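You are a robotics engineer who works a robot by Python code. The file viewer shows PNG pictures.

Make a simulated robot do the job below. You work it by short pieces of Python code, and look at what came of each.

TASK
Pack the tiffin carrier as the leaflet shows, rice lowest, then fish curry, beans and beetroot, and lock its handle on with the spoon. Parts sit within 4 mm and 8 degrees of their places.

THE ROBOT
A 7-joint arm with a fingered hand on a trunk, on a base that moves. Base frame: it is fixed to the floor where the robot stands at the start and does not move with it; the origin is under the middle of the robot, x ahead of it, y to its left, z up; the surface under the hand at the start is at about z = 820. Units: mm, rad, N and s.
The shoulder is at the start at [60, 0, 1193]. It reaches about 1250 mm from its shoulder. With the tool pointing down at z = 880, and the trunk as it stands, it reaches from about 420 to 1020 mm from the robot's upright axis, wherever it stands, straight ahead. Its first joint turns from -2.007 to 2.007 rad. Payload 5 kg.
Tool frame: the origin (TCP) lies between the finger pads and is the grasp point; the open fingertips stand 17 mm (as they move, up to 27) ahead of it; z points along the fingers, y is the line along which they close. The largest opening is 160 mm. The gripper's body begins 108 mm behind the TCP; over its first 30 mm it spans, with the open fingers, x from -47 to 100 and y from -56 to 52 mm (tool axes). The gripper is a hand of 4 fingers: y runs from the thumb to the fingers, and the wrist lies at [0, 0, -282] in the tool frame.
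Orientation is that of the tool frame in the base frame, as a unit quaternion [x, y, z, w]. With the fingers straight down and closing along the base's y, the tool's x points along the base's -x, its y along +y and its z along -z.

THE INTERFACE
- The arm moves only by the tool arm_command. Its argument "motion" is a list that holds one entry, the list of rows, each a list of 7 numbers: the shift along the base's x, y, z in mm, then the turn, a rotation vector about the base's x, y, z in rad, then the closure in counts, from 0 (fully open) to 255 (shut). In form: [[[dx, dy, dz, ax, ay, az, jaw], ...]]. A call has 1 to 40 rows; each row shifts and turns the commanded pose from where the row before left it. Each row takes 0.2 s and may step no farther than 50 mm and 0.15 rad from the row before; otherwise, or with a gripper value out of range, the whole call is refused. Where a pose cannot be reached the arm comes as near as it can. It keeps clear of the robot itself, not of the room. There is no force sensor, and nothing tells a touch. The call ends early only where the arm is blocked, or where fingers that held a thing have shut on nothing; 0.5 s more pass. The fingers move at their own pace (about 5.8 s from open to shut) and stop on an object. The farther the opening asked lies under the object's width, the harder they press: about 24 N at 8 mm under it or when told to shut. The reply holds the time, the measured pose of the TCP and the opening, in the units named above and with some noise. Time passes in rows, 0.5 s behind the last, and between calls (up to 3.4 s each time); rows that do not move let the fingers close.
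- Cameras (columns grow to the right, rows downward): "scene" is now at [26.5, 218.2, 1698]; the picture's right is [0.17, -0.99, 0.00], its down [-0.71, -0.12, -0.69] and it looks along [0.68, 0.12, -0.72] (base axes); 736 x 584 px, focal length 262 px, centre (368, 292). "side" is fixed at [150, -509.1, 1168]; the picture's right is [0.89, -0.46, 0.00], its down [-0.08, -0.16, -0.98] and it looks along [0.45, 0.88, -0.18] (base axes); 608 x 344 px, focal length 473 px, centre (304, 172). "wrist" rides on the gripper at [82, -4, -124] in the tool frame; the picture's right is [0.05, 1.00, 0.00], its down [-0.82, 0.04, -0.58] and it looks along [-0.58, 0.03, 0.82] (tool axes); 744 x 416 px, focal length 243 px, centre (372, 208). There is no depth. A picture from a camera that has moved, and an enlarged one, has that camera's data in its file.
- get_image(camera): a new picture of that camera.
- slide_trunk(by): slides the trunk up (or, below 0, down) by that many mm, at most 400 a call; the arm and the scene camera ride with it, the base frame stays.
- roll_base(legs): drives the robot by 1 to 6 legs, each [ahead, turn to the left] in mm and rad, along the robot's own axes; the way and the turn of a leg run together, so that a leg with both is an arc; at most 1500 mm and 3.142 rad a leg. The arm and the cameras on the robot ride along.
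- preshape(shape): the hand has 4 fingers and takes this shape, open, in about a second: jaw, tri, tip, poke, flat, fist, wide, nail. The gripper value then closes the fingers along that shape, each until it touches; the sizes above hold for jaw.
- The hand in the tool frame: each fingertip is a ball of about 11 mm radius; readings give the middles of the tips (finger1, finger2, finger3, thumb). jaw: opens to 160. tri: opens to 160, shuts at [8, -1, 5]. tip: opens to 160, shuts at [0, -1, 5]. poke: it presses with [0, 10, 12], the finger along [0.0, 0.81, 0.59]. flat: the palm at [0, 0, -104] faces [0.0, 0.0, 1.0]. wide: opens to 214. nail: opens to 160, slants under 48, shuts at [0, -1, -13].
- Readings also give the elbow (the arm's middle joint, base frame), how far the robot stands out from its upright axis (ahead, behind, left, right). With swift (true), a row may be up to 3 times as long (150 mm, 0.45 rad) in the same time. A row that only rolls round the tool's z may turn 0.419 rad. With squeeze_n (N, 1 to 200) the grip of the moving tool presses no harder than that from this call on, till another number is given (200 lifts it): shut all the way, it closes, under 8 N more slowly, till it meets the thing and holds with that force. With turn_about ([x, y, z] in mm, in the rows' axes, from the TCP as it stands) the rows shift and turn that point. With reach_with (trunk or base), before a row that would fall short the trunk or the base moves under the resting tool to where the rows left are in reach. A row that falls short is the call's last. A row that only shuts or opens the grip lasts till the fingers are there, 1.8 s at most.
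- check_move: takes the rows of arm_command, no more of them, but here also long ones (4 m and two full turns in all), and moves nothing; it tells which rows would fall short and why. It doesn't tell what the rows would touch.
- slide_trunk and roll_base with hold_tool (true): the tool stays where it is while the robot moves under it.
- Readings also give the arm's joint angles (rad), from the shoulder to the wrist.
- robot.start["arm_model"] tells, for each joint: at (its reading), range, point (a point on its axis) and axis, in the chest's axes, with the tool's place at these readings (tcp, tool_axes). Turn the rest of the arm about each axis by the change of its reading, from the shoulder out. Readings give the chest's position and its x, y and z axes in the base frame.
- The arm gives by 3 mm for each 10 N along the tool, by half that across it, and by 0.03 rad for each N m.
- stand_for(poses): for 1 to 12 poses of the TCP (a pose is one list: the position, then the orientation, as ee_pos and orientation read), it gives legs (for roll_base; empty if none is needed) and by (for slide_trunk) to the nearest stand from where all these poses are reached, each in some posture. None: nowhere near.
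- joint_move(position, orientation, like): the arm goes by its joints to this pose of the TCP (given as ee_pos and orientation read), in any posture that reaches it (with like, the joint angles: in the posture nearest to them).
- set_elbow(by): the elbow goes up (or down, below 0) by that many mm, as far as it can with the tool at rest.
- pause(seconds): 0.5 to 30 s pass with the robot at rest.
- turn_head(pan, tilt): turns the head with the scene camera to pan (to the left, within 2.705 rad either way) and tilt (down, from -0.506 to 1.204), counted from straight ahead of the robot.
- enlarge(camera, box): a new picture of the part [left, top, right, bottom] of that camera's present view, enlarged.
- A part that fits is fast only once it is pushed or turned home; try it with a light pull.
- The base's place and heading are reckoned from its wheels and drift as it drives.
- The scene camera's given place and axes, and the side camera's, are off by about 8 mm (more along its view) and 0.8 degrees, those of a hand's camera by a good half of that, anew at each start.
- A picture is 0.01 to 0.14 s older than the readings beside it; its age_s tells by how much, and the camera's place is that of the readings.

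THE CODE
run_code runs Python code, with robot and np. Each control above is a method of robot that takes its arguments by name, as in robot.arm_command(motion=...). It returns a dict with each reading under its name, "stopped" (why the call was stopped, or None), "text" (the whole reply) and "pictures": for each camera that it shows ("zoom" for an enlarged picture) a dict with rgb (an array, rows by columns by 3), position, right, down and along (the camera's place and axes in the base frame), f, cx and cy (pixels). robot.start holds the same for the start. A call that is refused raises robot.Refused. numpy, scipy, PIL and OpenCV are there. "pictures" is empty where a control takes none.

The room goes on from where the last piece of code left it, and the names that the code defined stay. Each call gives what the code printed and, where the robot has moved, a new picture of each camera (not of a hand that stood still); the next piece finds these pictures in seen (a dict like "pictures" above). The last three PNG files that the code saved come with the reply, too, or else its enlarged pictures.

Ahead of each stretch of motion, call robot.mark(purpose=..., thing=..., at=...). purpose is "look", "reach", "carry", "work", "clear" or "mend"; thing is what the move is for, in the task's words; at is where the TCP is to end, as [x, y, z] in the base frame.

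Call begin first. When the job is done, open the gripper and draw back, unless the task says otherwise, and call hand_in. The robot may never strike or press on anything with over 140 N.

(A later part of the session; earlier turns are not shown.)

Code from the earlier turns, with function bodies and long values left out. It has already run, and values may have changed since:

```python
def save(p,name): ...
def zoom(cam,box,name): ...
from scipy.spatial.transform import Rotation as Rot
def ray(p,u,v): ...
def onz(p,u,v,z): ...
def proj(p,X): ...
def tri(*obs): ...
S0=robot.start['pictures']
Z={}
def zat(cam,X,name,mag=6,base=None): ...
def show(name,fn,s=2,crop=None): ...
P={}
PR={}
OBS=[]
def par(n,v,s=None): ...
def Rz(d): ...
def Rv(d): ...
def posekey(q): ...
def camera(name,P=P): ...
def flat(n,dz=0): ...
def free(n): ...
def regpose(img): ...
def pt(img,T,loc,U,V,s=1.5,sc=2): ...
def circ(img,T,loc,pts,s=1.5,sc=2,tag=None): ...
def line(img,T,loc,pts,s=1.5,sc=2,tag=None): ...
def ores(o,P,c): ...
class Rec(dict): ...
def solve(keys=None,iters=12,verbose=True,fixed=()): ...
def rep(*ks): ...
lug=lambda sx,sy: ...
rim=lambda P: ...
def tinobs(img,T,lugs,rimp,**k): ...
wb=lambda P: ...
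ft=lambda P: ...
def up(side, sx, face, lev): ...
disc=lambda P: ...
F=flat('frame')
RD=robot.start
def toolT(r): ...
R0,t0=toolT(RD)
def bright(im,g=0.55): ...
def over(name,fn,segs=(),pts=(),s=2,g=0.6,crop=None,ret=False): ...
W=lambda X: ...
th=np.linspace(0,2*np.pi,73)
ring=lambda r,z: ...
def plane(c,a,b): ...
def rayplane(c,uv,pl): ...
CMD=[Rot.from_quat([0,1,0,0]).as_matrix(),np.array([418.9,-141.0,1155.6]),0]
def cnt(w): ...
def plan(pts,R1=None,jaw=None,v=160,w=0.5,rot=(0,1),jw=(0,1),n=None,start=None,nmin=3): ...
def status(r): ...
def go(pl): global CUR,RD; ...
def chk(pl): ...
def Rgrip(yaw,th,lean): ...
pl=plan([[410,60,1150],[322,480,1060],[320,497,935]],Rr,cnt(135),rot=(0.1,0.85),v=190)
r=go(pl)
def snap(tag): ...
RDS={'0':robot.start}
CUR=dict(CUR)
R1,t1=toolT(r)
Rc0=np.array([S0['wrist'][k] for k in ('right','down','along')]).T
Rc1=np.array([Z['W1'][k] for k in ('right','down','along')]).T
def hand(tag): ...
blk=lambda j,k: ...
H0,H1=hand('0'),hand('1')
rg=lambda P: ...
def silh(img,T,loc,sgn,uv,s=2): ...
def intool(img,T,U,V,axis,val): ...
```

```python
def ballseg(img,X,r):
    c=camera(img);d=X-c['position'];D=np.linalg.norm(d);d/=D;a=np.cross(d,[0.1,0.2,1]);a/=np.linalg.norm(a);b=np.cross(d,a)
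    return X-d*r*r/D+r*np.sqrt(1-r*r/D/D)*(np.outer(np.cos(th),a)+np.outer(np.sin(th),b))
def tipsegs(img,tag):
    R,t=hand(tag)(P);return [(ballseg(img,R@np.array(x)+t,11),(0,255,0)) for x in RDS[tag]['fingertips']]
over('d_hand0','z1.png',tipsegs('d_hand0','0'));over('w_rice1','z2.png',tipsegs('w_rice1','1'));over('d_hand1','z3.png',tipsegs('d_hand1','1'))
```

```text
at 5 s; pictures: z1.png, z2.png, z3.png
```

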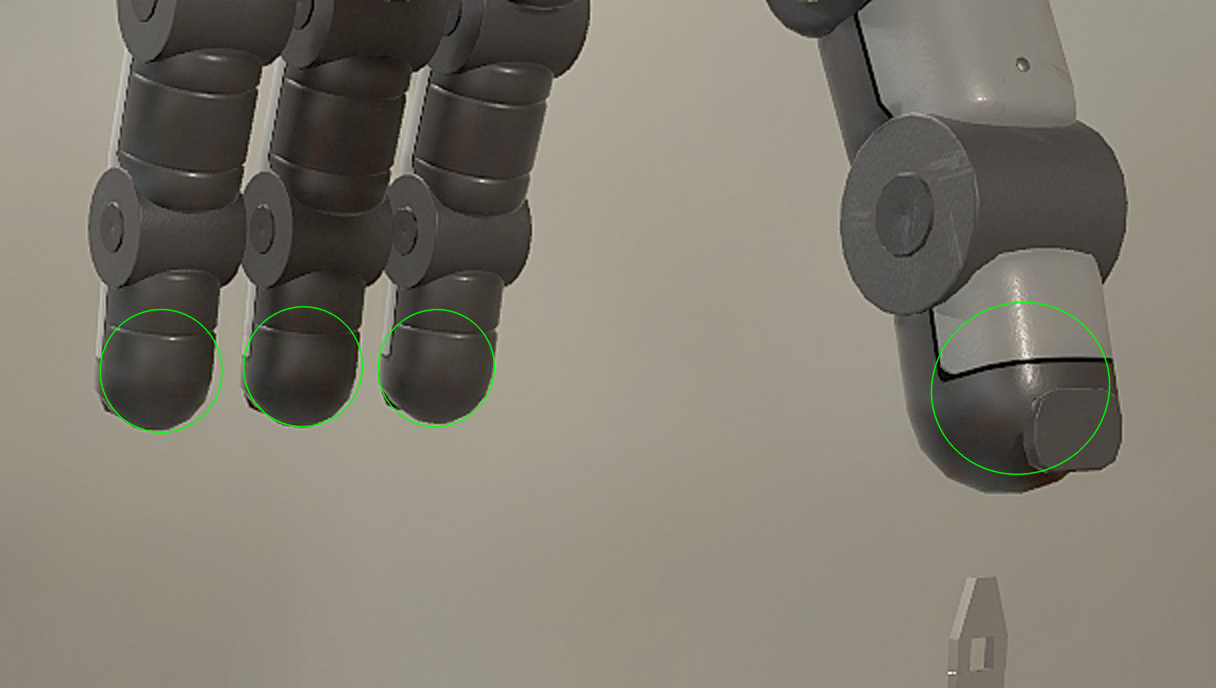

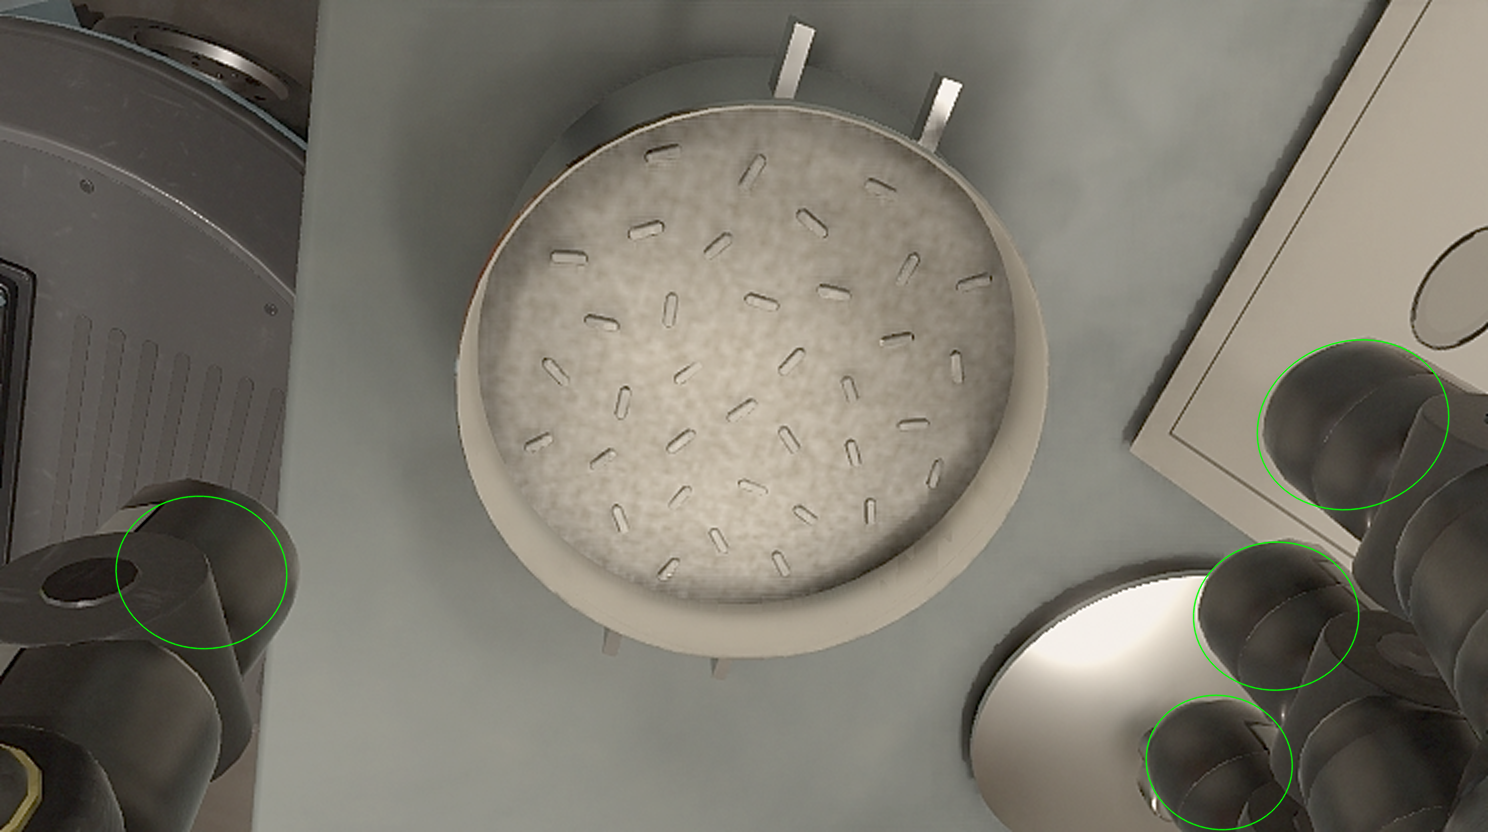

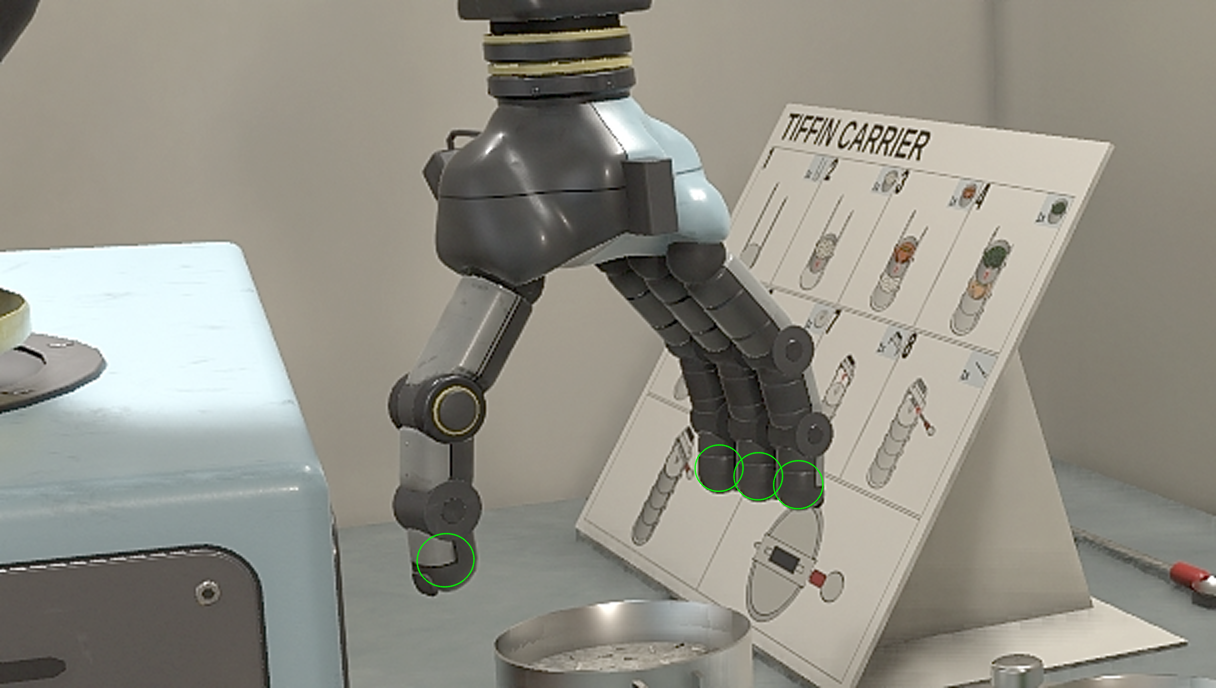

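```python
PR['zt']=(np.array([820.]),np.array([.7]))
solve(verbose=False); rep('zt','rice','frame','c_wrist')
Rr=Rgrip(P['rice'][2],21,0)
g=np.r_[P['rice'][:2],864]
r=go(plan([g+[0,0,40],g],Rr,rot=(0,0.6),v=70))
def grip(c,n=1,**kw):
    return go(dict(rows=np.array([[0,0,0,0,0,0,c]]*n,float),end=[CMD[0],CMD[1],c],kw=kw))
r=grip(255)
snap('2')
zat('wrist',[324,499,875],'w_rice2',mag=1.5);show('w_rice2','z1.png')
zat('side',[324,499,875],'d_rice2',mag=4);show('d_rice2','z2.png')
```

```text
zt [819.96] +- [0.68]
rice [324.33 499.82   7.36] +- [0.6  1.14 0.14]
frame [698.44   0.42   7.3 ] +- [0.77 0.57 0.16]
c_wrist [ 1.07 -0.96 -3.57  0.09 -0.31  0.14] +- [0.94 1.03 1.3  0.08 0.09 0.1 ]
t 6.5 stopped None pos [325.9 502.1 865.9] err [1.57 2.28 1.9 ] rot err deg [-0.35  0.08  0.05] w 133.4
 tips [[30.3, 79.0, 5.9], [-0.6, 77.7, 6.1], [-29.8, 78.2, 6.4], [0.0, -79.6, 3.7]] q [-0.421, 0.901, 0.84, 2.058, -1.082, 0.721, 1.492] elbow [420.4, 194.8, 1478.4] chest [-0.5, -0.4, 1193.9]
t 12.0 stopped None pos [325.7 502.  866. ] err [1.37 2.18 2.  ] rot err deg [-0.3   0.18 -0.11] w 57.7
 tips [[29.2, 8.1, 5.3], [0.3, 12.3, 5.8], [-30.1, 31.4, 5.9], [-0.3, -67.8, 4.4]] q [-0.422, 0.899, 0.84, 2.059, -1.084, 0.721, 1.496] elbow [420.4, 194.8, 1478.4] chest [-0.6, -0.3, 1193.9]
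at 12 s; pictures: scene, wrist, side, z1.png, z2.png
```

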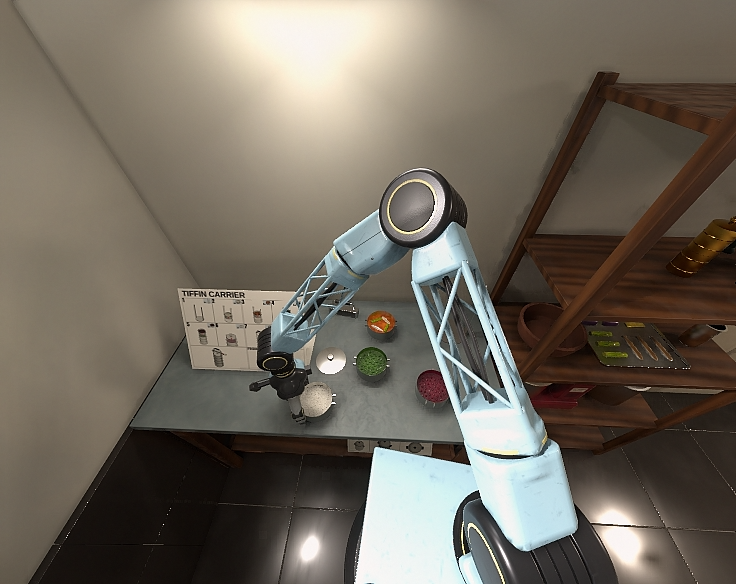

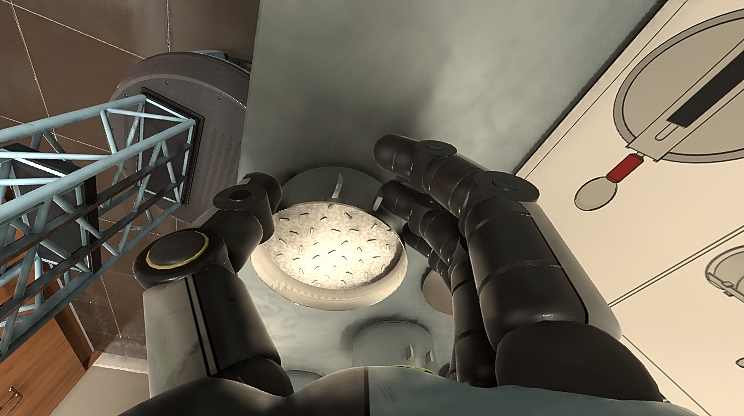

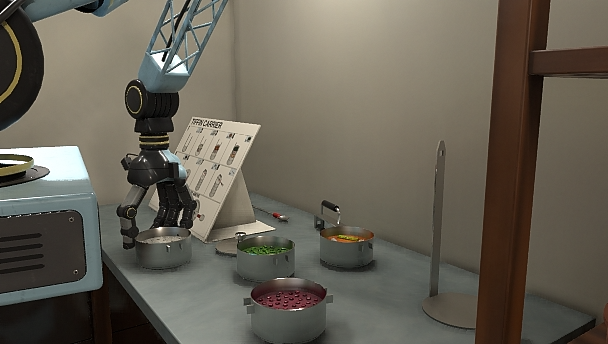

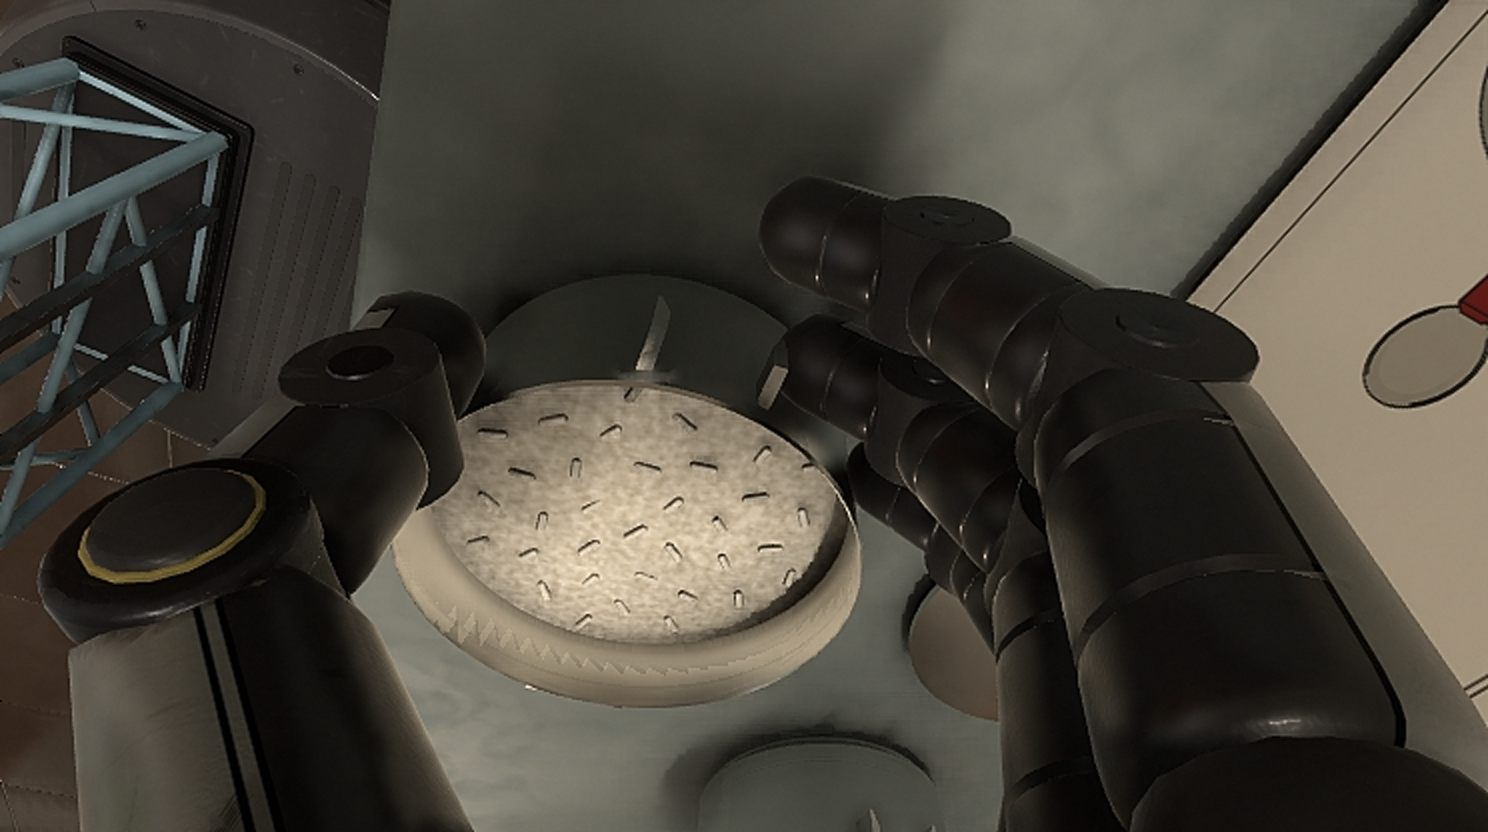

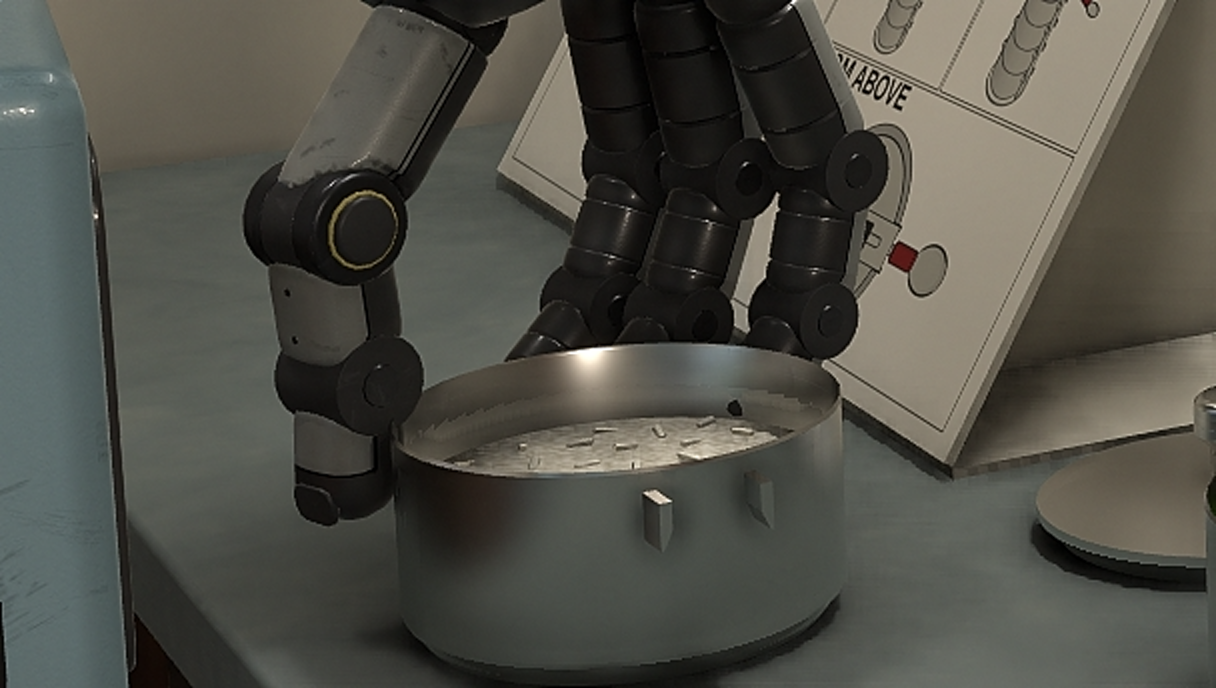

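```python
print(r['text'])
par('rice2',[325,440,820,0,0,7])
T=free('rice2')
tinobs('d_rice2',T,{(-1,-1):(665,502),(1,-1):(768,482)},[(389,428),(841,392),(660,344),(580,479)])
tinobs('w_rice2',T,{},[(580,380),(861,550),(650,708),(400,570),(750,410)])
solve(['rice2',posekey(Z['w_rice2'])]);rep('rice2')
H2=hand('2');R,t=H2(P);Rt,tt=T(P);c=R.T@(tt-t);print(c)
for x in RDS['2']['fingertips']: print(np.linalg.norm((np.array(x)-c)[:2])-55)
zat('wrist',R@[-10,15,0]+t,'w_tmp',mag=4);show(bright(Z['w_tmp']['rgb']),'z1.png')
zat('scene',tt+[0,20,40],'s_tmp',mag=8);show(bright(Z['s_tmp']['rgb'],.8),'z2.png')
```

```text
clock: 12.0
ee_pos: [325.7, 502.0, 866.0]
orientation: [0.513, 0.858, -0.003, 0.0]
gripper_width: 57.7
shape: jaw
fingertips: [[29.2, 8.1, 5.3], [0.3, 12.3, 5.8], [-30.1, 31.4, 5.9], [-0.3, -67.8, 4.4]]
joint angles: [-0.422, 0.899, 0.84, 2.059, -1.084, 0.721, 1.496]
elbow: [420.4, 194.8, 1478.4]
joints allow a turn about the tool's z of: [3.316, -4.538]
trunk travel left (down, up): [-548.0, 442.0]
robot x, y, heading: [-1.1, 0.9, -0.006]
stands out: [511.0, 310.0, 599.0, 350.0]
chest position: [-0.6, -0.3, 1193.9]
chest axes: [[1.0, 0.0, 0.0], [0.0, 1.0, -0.0003], [0.0, 0.0003, 1.0]]
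head pan, tilt: [0.171, 0.805]
{'d_rice2': (0.45, 0.6), 'w_rice2': (0.89, 1.6)}
rice2 [324.46 445.54 819.35  -0.07  -0.93   9.41] +- [0.43 0.69 0.26 0.23 0.39 0.34]
[-49.   -27.57  46.94]
30.956106936061076
8.409890477202573
6.93021596391992
8.167200159428823
at 12 s; pictures: z1.png, z2.png
```

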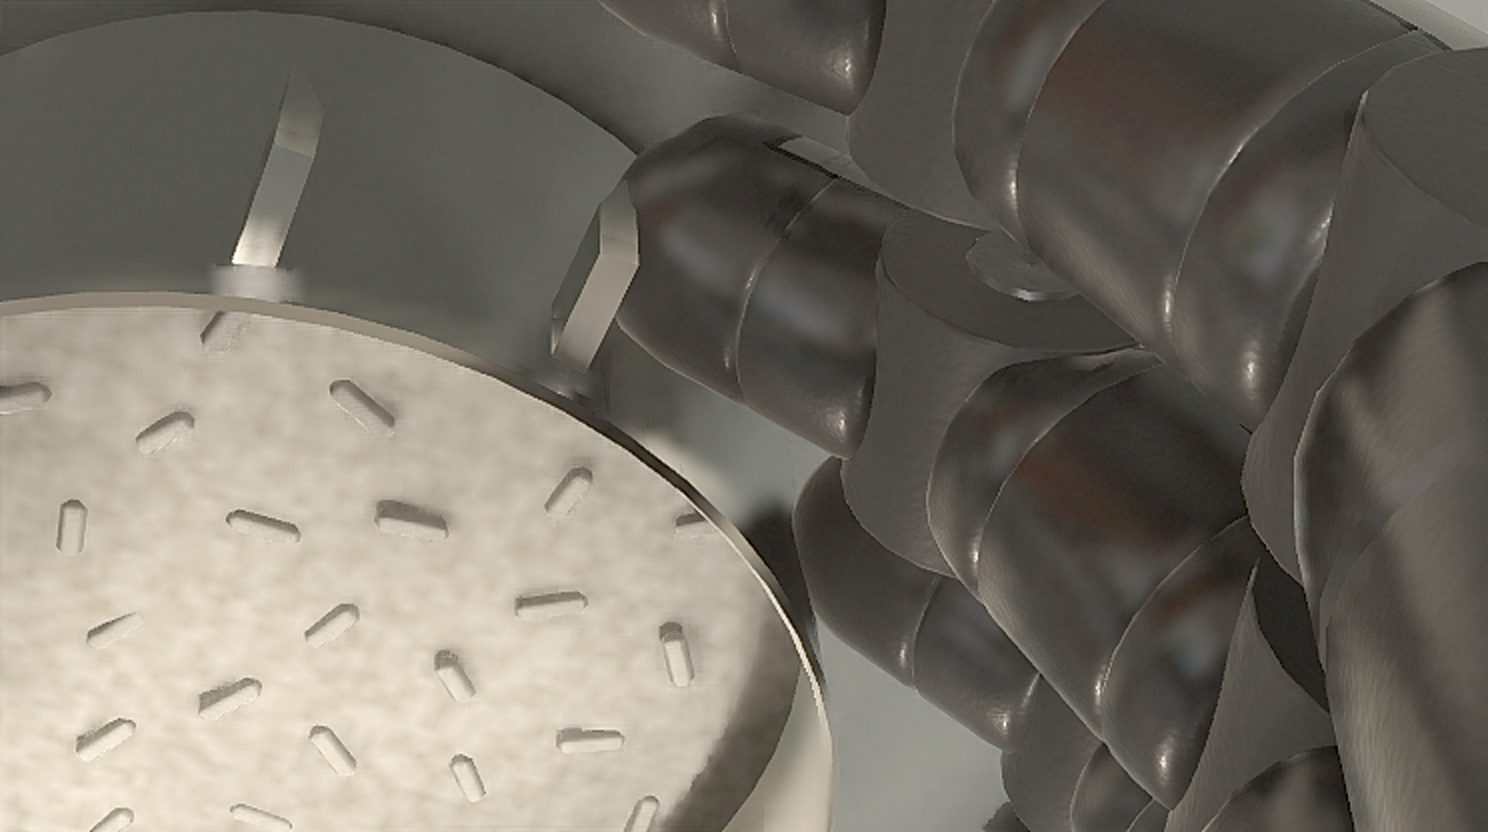

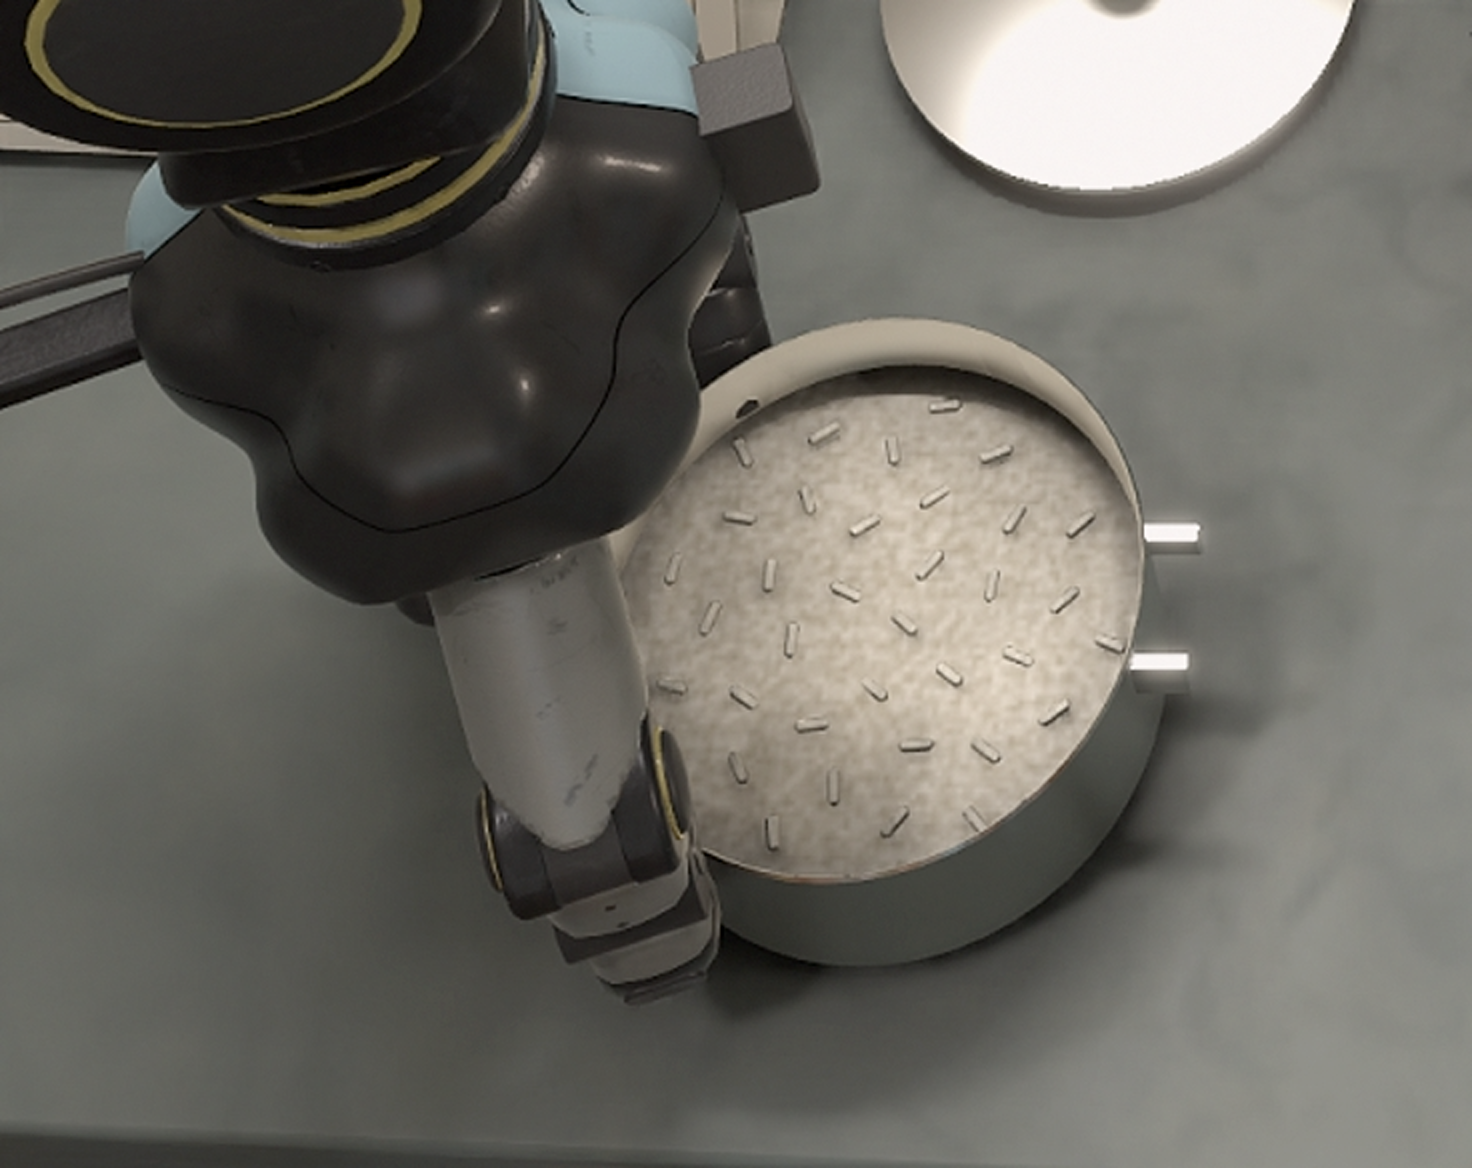

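```python
robot.mark(purpose='mend',thing='rice tin',at=[324,445,864])
r=grip(cnt(135))
snap('3')
from scipy.ndimage import map_coordinates, gaussian_filter
def edge_search(img,uv,nrm,rad,mode='max',thr=2.0):
    im=Z[img].setdefault('sm',gaussian_filter(Z[img]['rgb'].astype(float),(0.7,0.7,0)))
    h,w=im.shape[:2];s=np.arange(-rad,rad+.01,.25);out=[]
    for p,n in zip(uv,nrm):
        tn=np.array([-n[1],n[0]]);q=p+s[:,None,None]*n+np.array([-1.5,0,1.5])[None,:,None]*tn-.5
        if q.min()<1 or q[...,0].max()>w-2 or q[...,1].max()>h-2: continue
        prof=np.stack([map_coordinates(im[...,k],[q[...,1],q[...,0]],order=1).mean(1) for k in range(3)],-1)
        g=np.linalg.norm(prof[4:]-prof[:-4],axis=1);ss=s[2:-2]
        pk=[i for i in range(1,len(g)-1) if g[i]>=g[i-1] and g[i]>g[i+1] and g[i]>thr]
        if not pk: continue
        i=max(pk,key=lambda i:g[i])
        if mode=='outer': i=max(j for j in pk if g[j]>0.35*g[i])
        if mode=='near': i=min((j for j in pk if g[j]>0.35*g[i]),key=lambda j:abs(ss[j]))
        out.append(p+ss[i]*n)
    return np.array(out)
def autocirc(img,T,loc,rad=5,n=48,mode='outer',ang=(0,360),s=3,tag='auto'):
    OBS[:]=[o for o in OBS if not(o['img']==img and o.get('tag')==tag)]
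    R,t=T(P);r_,z=loc(P);c=camera(img);a=np.radians(np.linspace(*ang,n,endpoint=False))
    f=lambda a,r_:proj(c,np.column_stack([r_*np.cos(a),r_*np.sin(a),a*0+z])@R.T+t)
    uv=f(a,r_);tn=f(a+.01,r_)-uv;nr=np.column_stack([tn[:,1],-tn[:,0]]);nr/=np.linalg.norm(nr,axis=1)[:,None]
    nr*=np.sign(((f(a,r_+.5)-uv)*nr).sum(1))[:,None]
    e=edge_search(img,uv,nr,rad,mode)
    if len(e): circ(img,T,loc,e,s=s,sc=1,tag=tag)
def tinsegs(T,col=(0,255,0)):
    R,t=T(P);r_,H,L,w,dz,rf,hf=P['tin'];S=[ring(r_,H)]
    for sx in (1,-1):
        for sy in (1,-1): S.append(np.array([[sx*w-1.5,sy*54,H-dz],[sx*w-1.5,sy*L,H-dz],[sx*w+1.5,sy*L,H-dz],[sx*w+1.5,sy*54,H-dz]]))
    return [(s@R.T+t,col) for s in S]
def framesegs(T,col=(0,255,255)):
    R,t=T(P);S=[ring(*disc(P))]
    for sd in (1,-1):
        for fc in (0,1):
            S.append(np.array([up(sd,sx,fc,l)(P) for sx,l in ((-1,'base'),(-1,'sh'),(-1,'top'),(1,'top'),(1,'sh'),(1,'base'))]))
            S.append(np.array([up(sd,sx,fc,l)(P) for sx,l in ((-1,'hb'),(-1,'ht'),(1,'ht'),(1,'hb'),(-1,'hb'))]))
    return [(s@R.T+t,col) for s in S]
zat('wrist',[324,445,875],'w_rice3',mag=2.4);zat('side',[324,445,865],'d_rice3',mag=5);zat('scene',[324,445,865],'s_rice3',mag=7)
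par('rice3',[324.4,445.5,9.4]);T=flat('rice3')
for rad in (14,5):
    for im in ('w_rice3','d_rice3','s_rice3'): autocirc(im,T,rim,rad)
    solve(['rice3'],verbose=rad==5)
P['rice3'][2]=9.4
rep('rice3')
over('w_rice3','z1.png',tinsegs(T),g=.8);over('s_rice3','z2.png',tinsegs(T),g=.8);over('d_rice3','z3.png',tinsegs(T),g=.8)
```

```text
t 14.9 stopped None pos [326. 502. 866.] err [1.67 2.18 2.  ] rot err deg [-0.3   0.18 -0.11] w 146.6
 tips [[29.9, 78.1, 6.2], [-0.6, 77.5, 7.3], [-30.8, 78.7, 7.0], [-0.1, -90.6, 5.1]] q [-0.421, 0.899, 0.84, 2.059, -1.084, 0.721, 1.492] elbow [420.5, 196.0, 1479.1] chest [-0.5, -0.4, 1193.9]
{'w_rice3': (2.16, 6.6), 'd_rice3': (2.27, 3.6), 's_rice3': (2.52, 5.4)}
rice3 [325.34 438.92   9.4 ] +- [   0.12    0.13 1000.  ]
at 15 s; pictures: scene, wrist, side, z1.png, z2.png, z3.png
```

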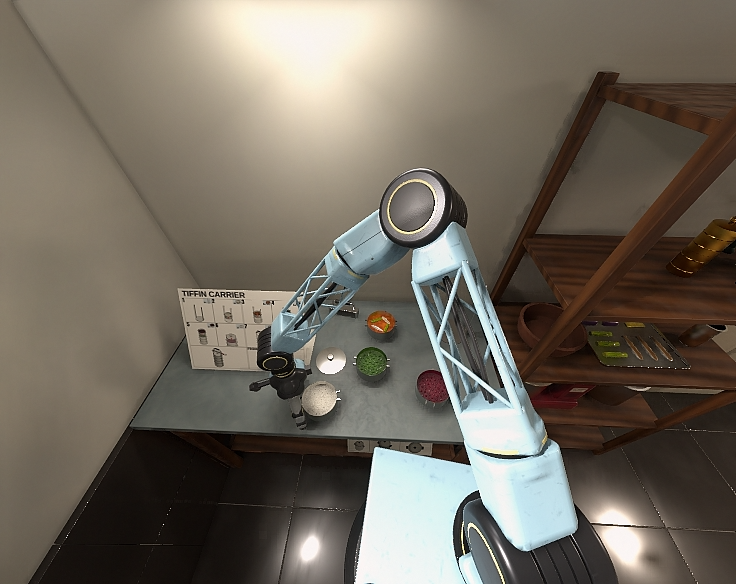

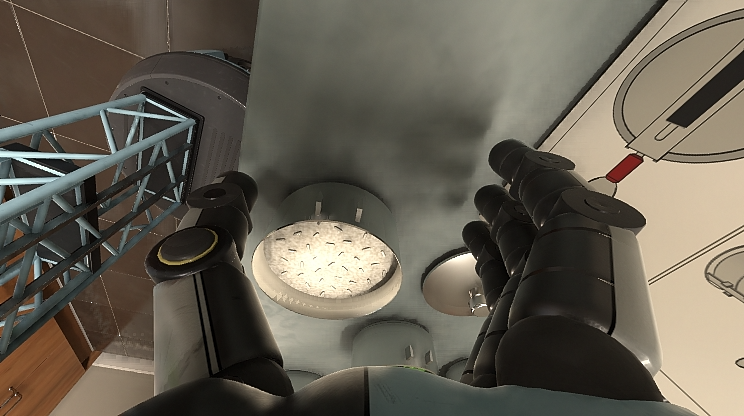

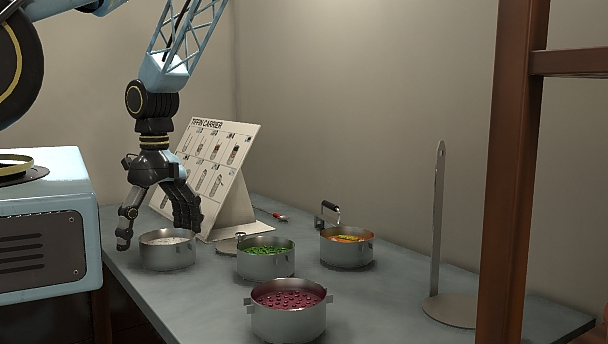

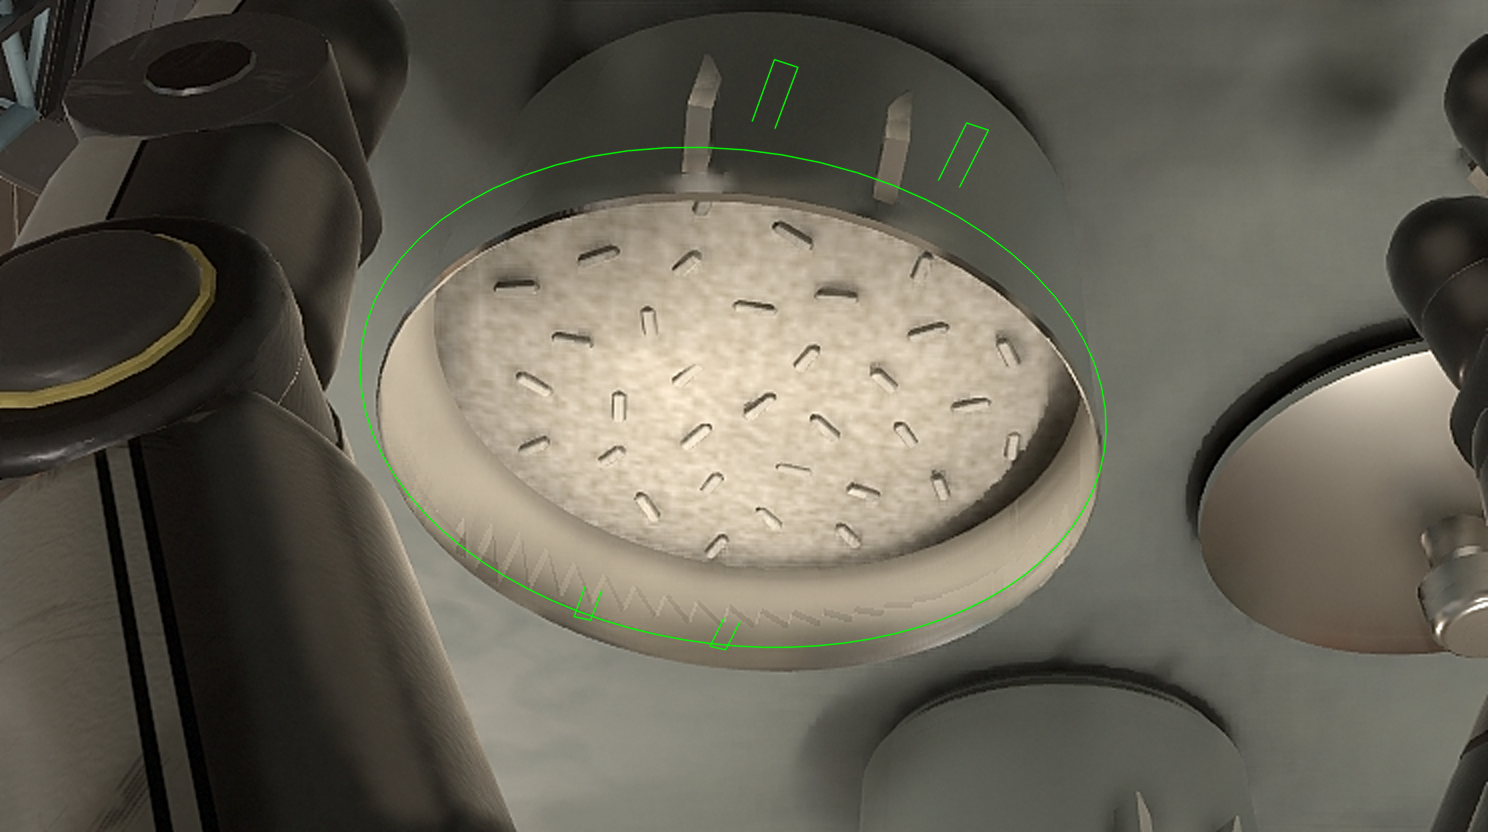

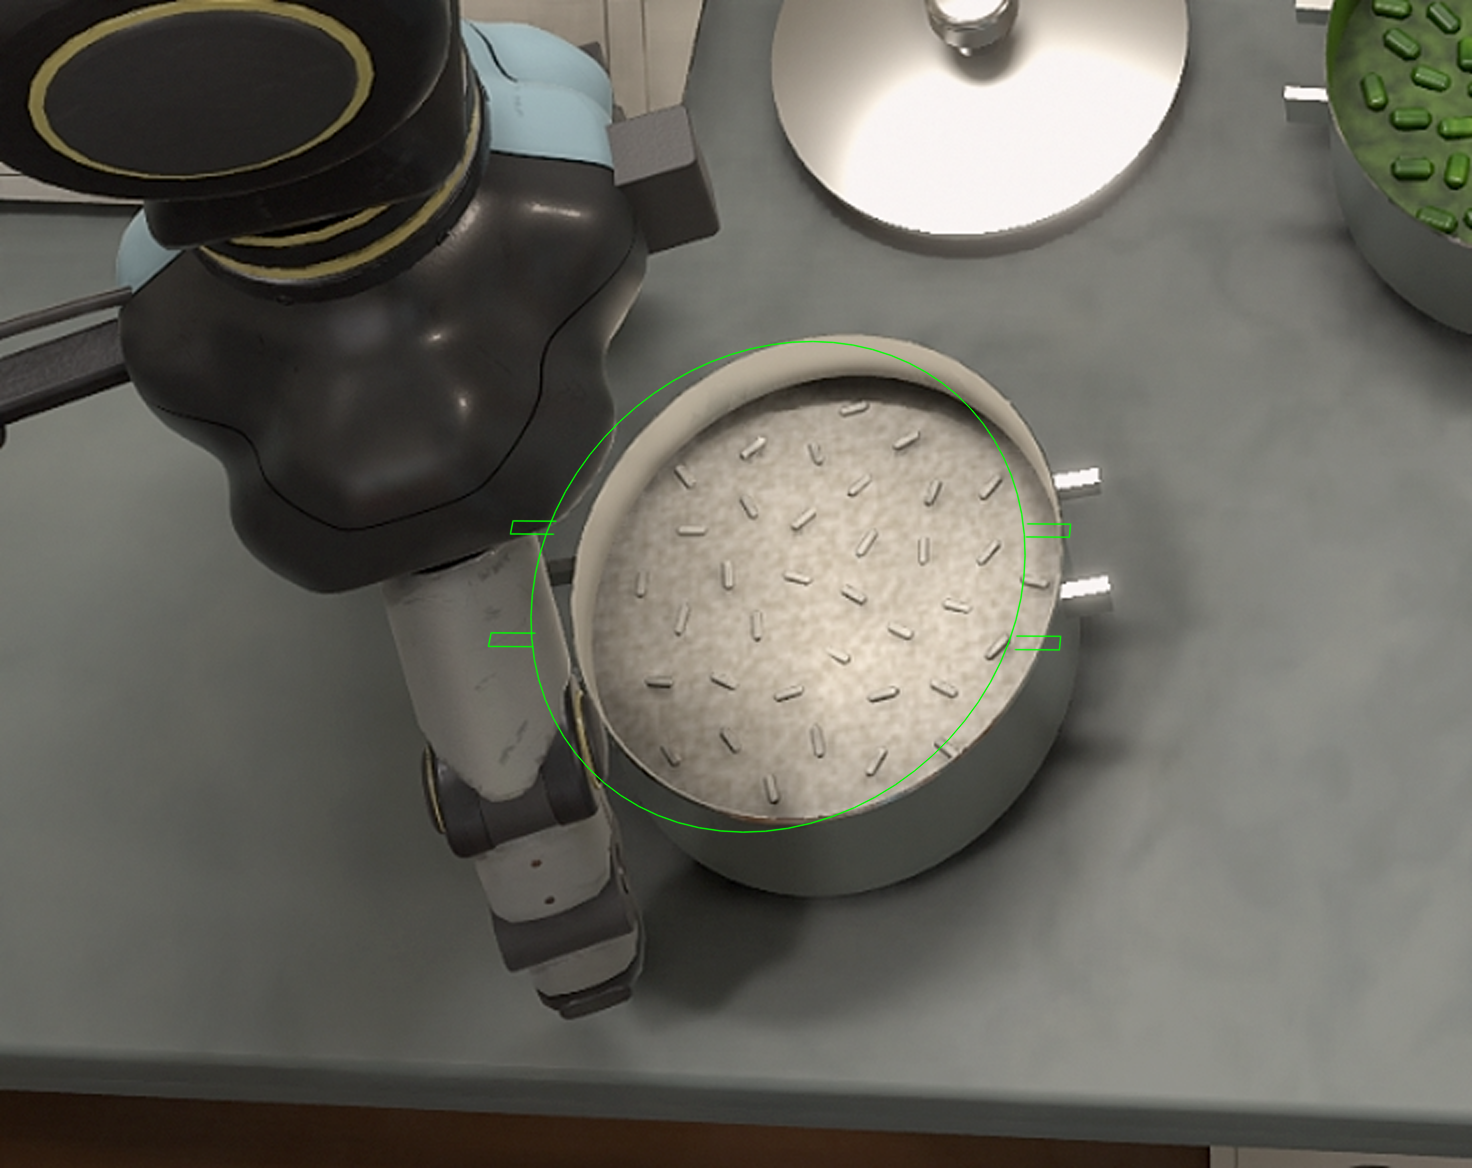

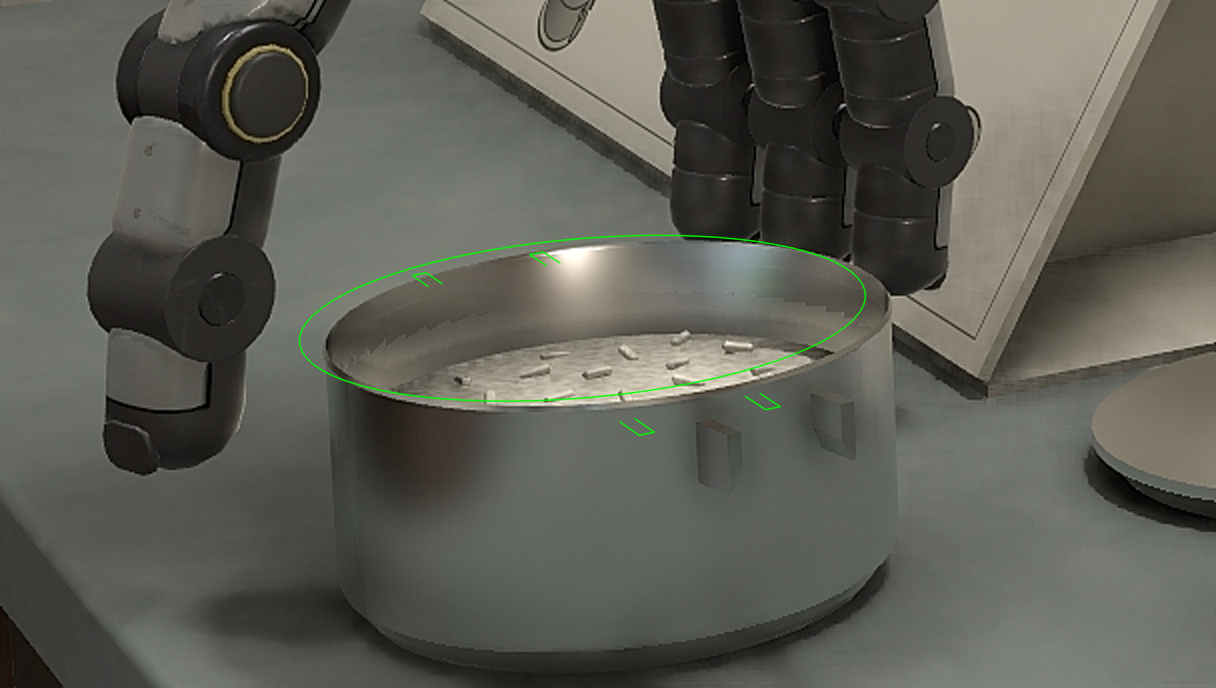

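```python
def drop(*imgs): OBS[:]=[o for o in OBS if o['img'] not in imgs]
drop('w_rice3','d_rice3','s_rice3')
tinobs('w_rice3',T,{(-1,1):(700,104),(1,1):(898,140)},[(700,192),(377,410),(1102,470),(785,671)])
tinobs('s_rice3',T,{(1,-1):(1099,473),(-1,-1):(1110,583)},[(850,335),(571,610),(790,824),(1063,550)])
tinobs('d_rice3',T,{(-1,-1):(735,432),(1,-1):(848,400)},[(325,352),(892,303),(690,239),(540,412)])
solve(['rice3'],verbose=False)
for im in ('w_rice3','d_rice3','s_rice3'): autocirc(im,T,rim,4,n=24)
solve(verbose=5);rep('rice3','frame','c_wrist',posekey(Z['w_rice3']))
def camtool(img):
    q=Z[img];Rc=np.array([q['right'],q['down'],q['along']]).T;R=Rc@RCT.T;return R,q['position']-R@TCT
Rs=[];ts=[]
for tag in RDS:
    q=Z['W'+tag];R,t=toolT(RDS[tag]);Rs.append(R.T@np.array([q['right'],q['down'],q['along']]).T);ts.append(R.T@(q['position']-t))
RCT=Rot.from_matrix(Rs).mean().as_matrix();TCT=np.mean(ts,0);print(np.array(ts),[Z['W'+k]['position'] for k in '23'],[Z['W'+k]['along'].tolist() for k in '23'])
Rr=Rgrip(P['rice3'][2],21,0); g=np.r_[P['rice3'][:2],864]
pl=plan([g-[1.0,1.3,1.0]],Rr,v=55)
for p_,R_ in zip(pl['pos'],pl['Rs']): print([round(float(np.linalg.norm((R_@np.array(x)+p_-g)[:2])-55),1) for x in RD['fingertips']])
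```

```text
{'d_rice2': (0.43, 0.6), 'w_rice2': (0.85, 1.5), 'w_rice3': (1.31, 2.8), 's_rice3': (1.06, 3.7), 'd_rice3': (1.01, 1.6)}
rice3 [328.98 431.77  19.58] +- [0.53 1.03 0.16]
frame [698.57   0.22   7.3 ] +- [0.74 0.54 0.16]
c_wrist [ 0.76 -0.6  -3.69  0.17 -0.32  0.14] +- [0.91 0.97 1.22 0.07 0.08 0.1 ]
n_wrist_282.4_572.9_988.5 [-0.06 -0.28  0.14  0.04  0.04  0.01] +- [0.37 0.41 0.37 0.07 0.07 0.07]
[[  81.1    -4.9  -124.1 ]
 [  81.8    -4.48 -124.15]
 [  82.8    -5.43 -122.73]
 [  82.71   -5.48 -122.73]] [array([282.1, 573. , 988.5]), array([282.4, 572.9, 988.5])] [[0.2988, -0.4977, -0.8143], [0.2992, -0.4975, -0.8143]]
[85.6, 67.3, 56.4, 32.9]
[81.3, 63.7, 53.8, 30.4]
[71.6, 55.6, 48.2, 26.2]
[61.6, 47.3, 42.8, 24.4]
[51.5, 39.3, 37.9, 25.3]
[41.4, 31.4, 33.4, 28.7]
[31.4, 24.1, 29.6, 34.2]
[27.0, 20.9, 28.1, 37.2]
at 15 s; pictures: none, as the robot has not moved
```

```python
robot.mark(purpose='mend',thing='rice tin',at=g.round().tolist())
r=go(plan([g-[.5,.5,.5]],Rr,v=55))
snap('4')
TCT=np.array([82,-4.6,-123.8])
def camstat(tag):
    R,t=camtool('W'+tag);print('by camera: err',t-CMD[1],np.degrees(Rot.from_matrix(R@CMD[0].T).as_rotvec()))
camstat('4')
zat('wrist',np.r_[g[:2],875]+Rr@[15,0,0],'w_rice4',mag=1.5)
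over('w_rice4','z1.png',tinsegs(T)+tipsegs('w_rice4','4'),g=.8)
```

```text
t 17.2 stopped None pos [328.1 430.8 862.8] err [-0.38 -0.47 -0.7 ] rot err deg [ 0.21 -0.1  -0.13] w 135.4
 tips [[29.9, 78.1, 6.2], [-0.6, 77.5, 7.3], [-30.8, 78.7, 7.0], [-0.1, -80.5, 4.6]] q [-0.309, 0.852, 0.846, 2.213, -1.187, 0.653, 1.342] elbow [426.4, 151.4, 1502.0] chest [-0.7, -0.3, 1194.3]
by camera: err [ 0.42 -0.48  1.06] [ 0.08 -0.03 -0.  ]
at 17 s; pictures: scene, wrist, side, z1.png
```

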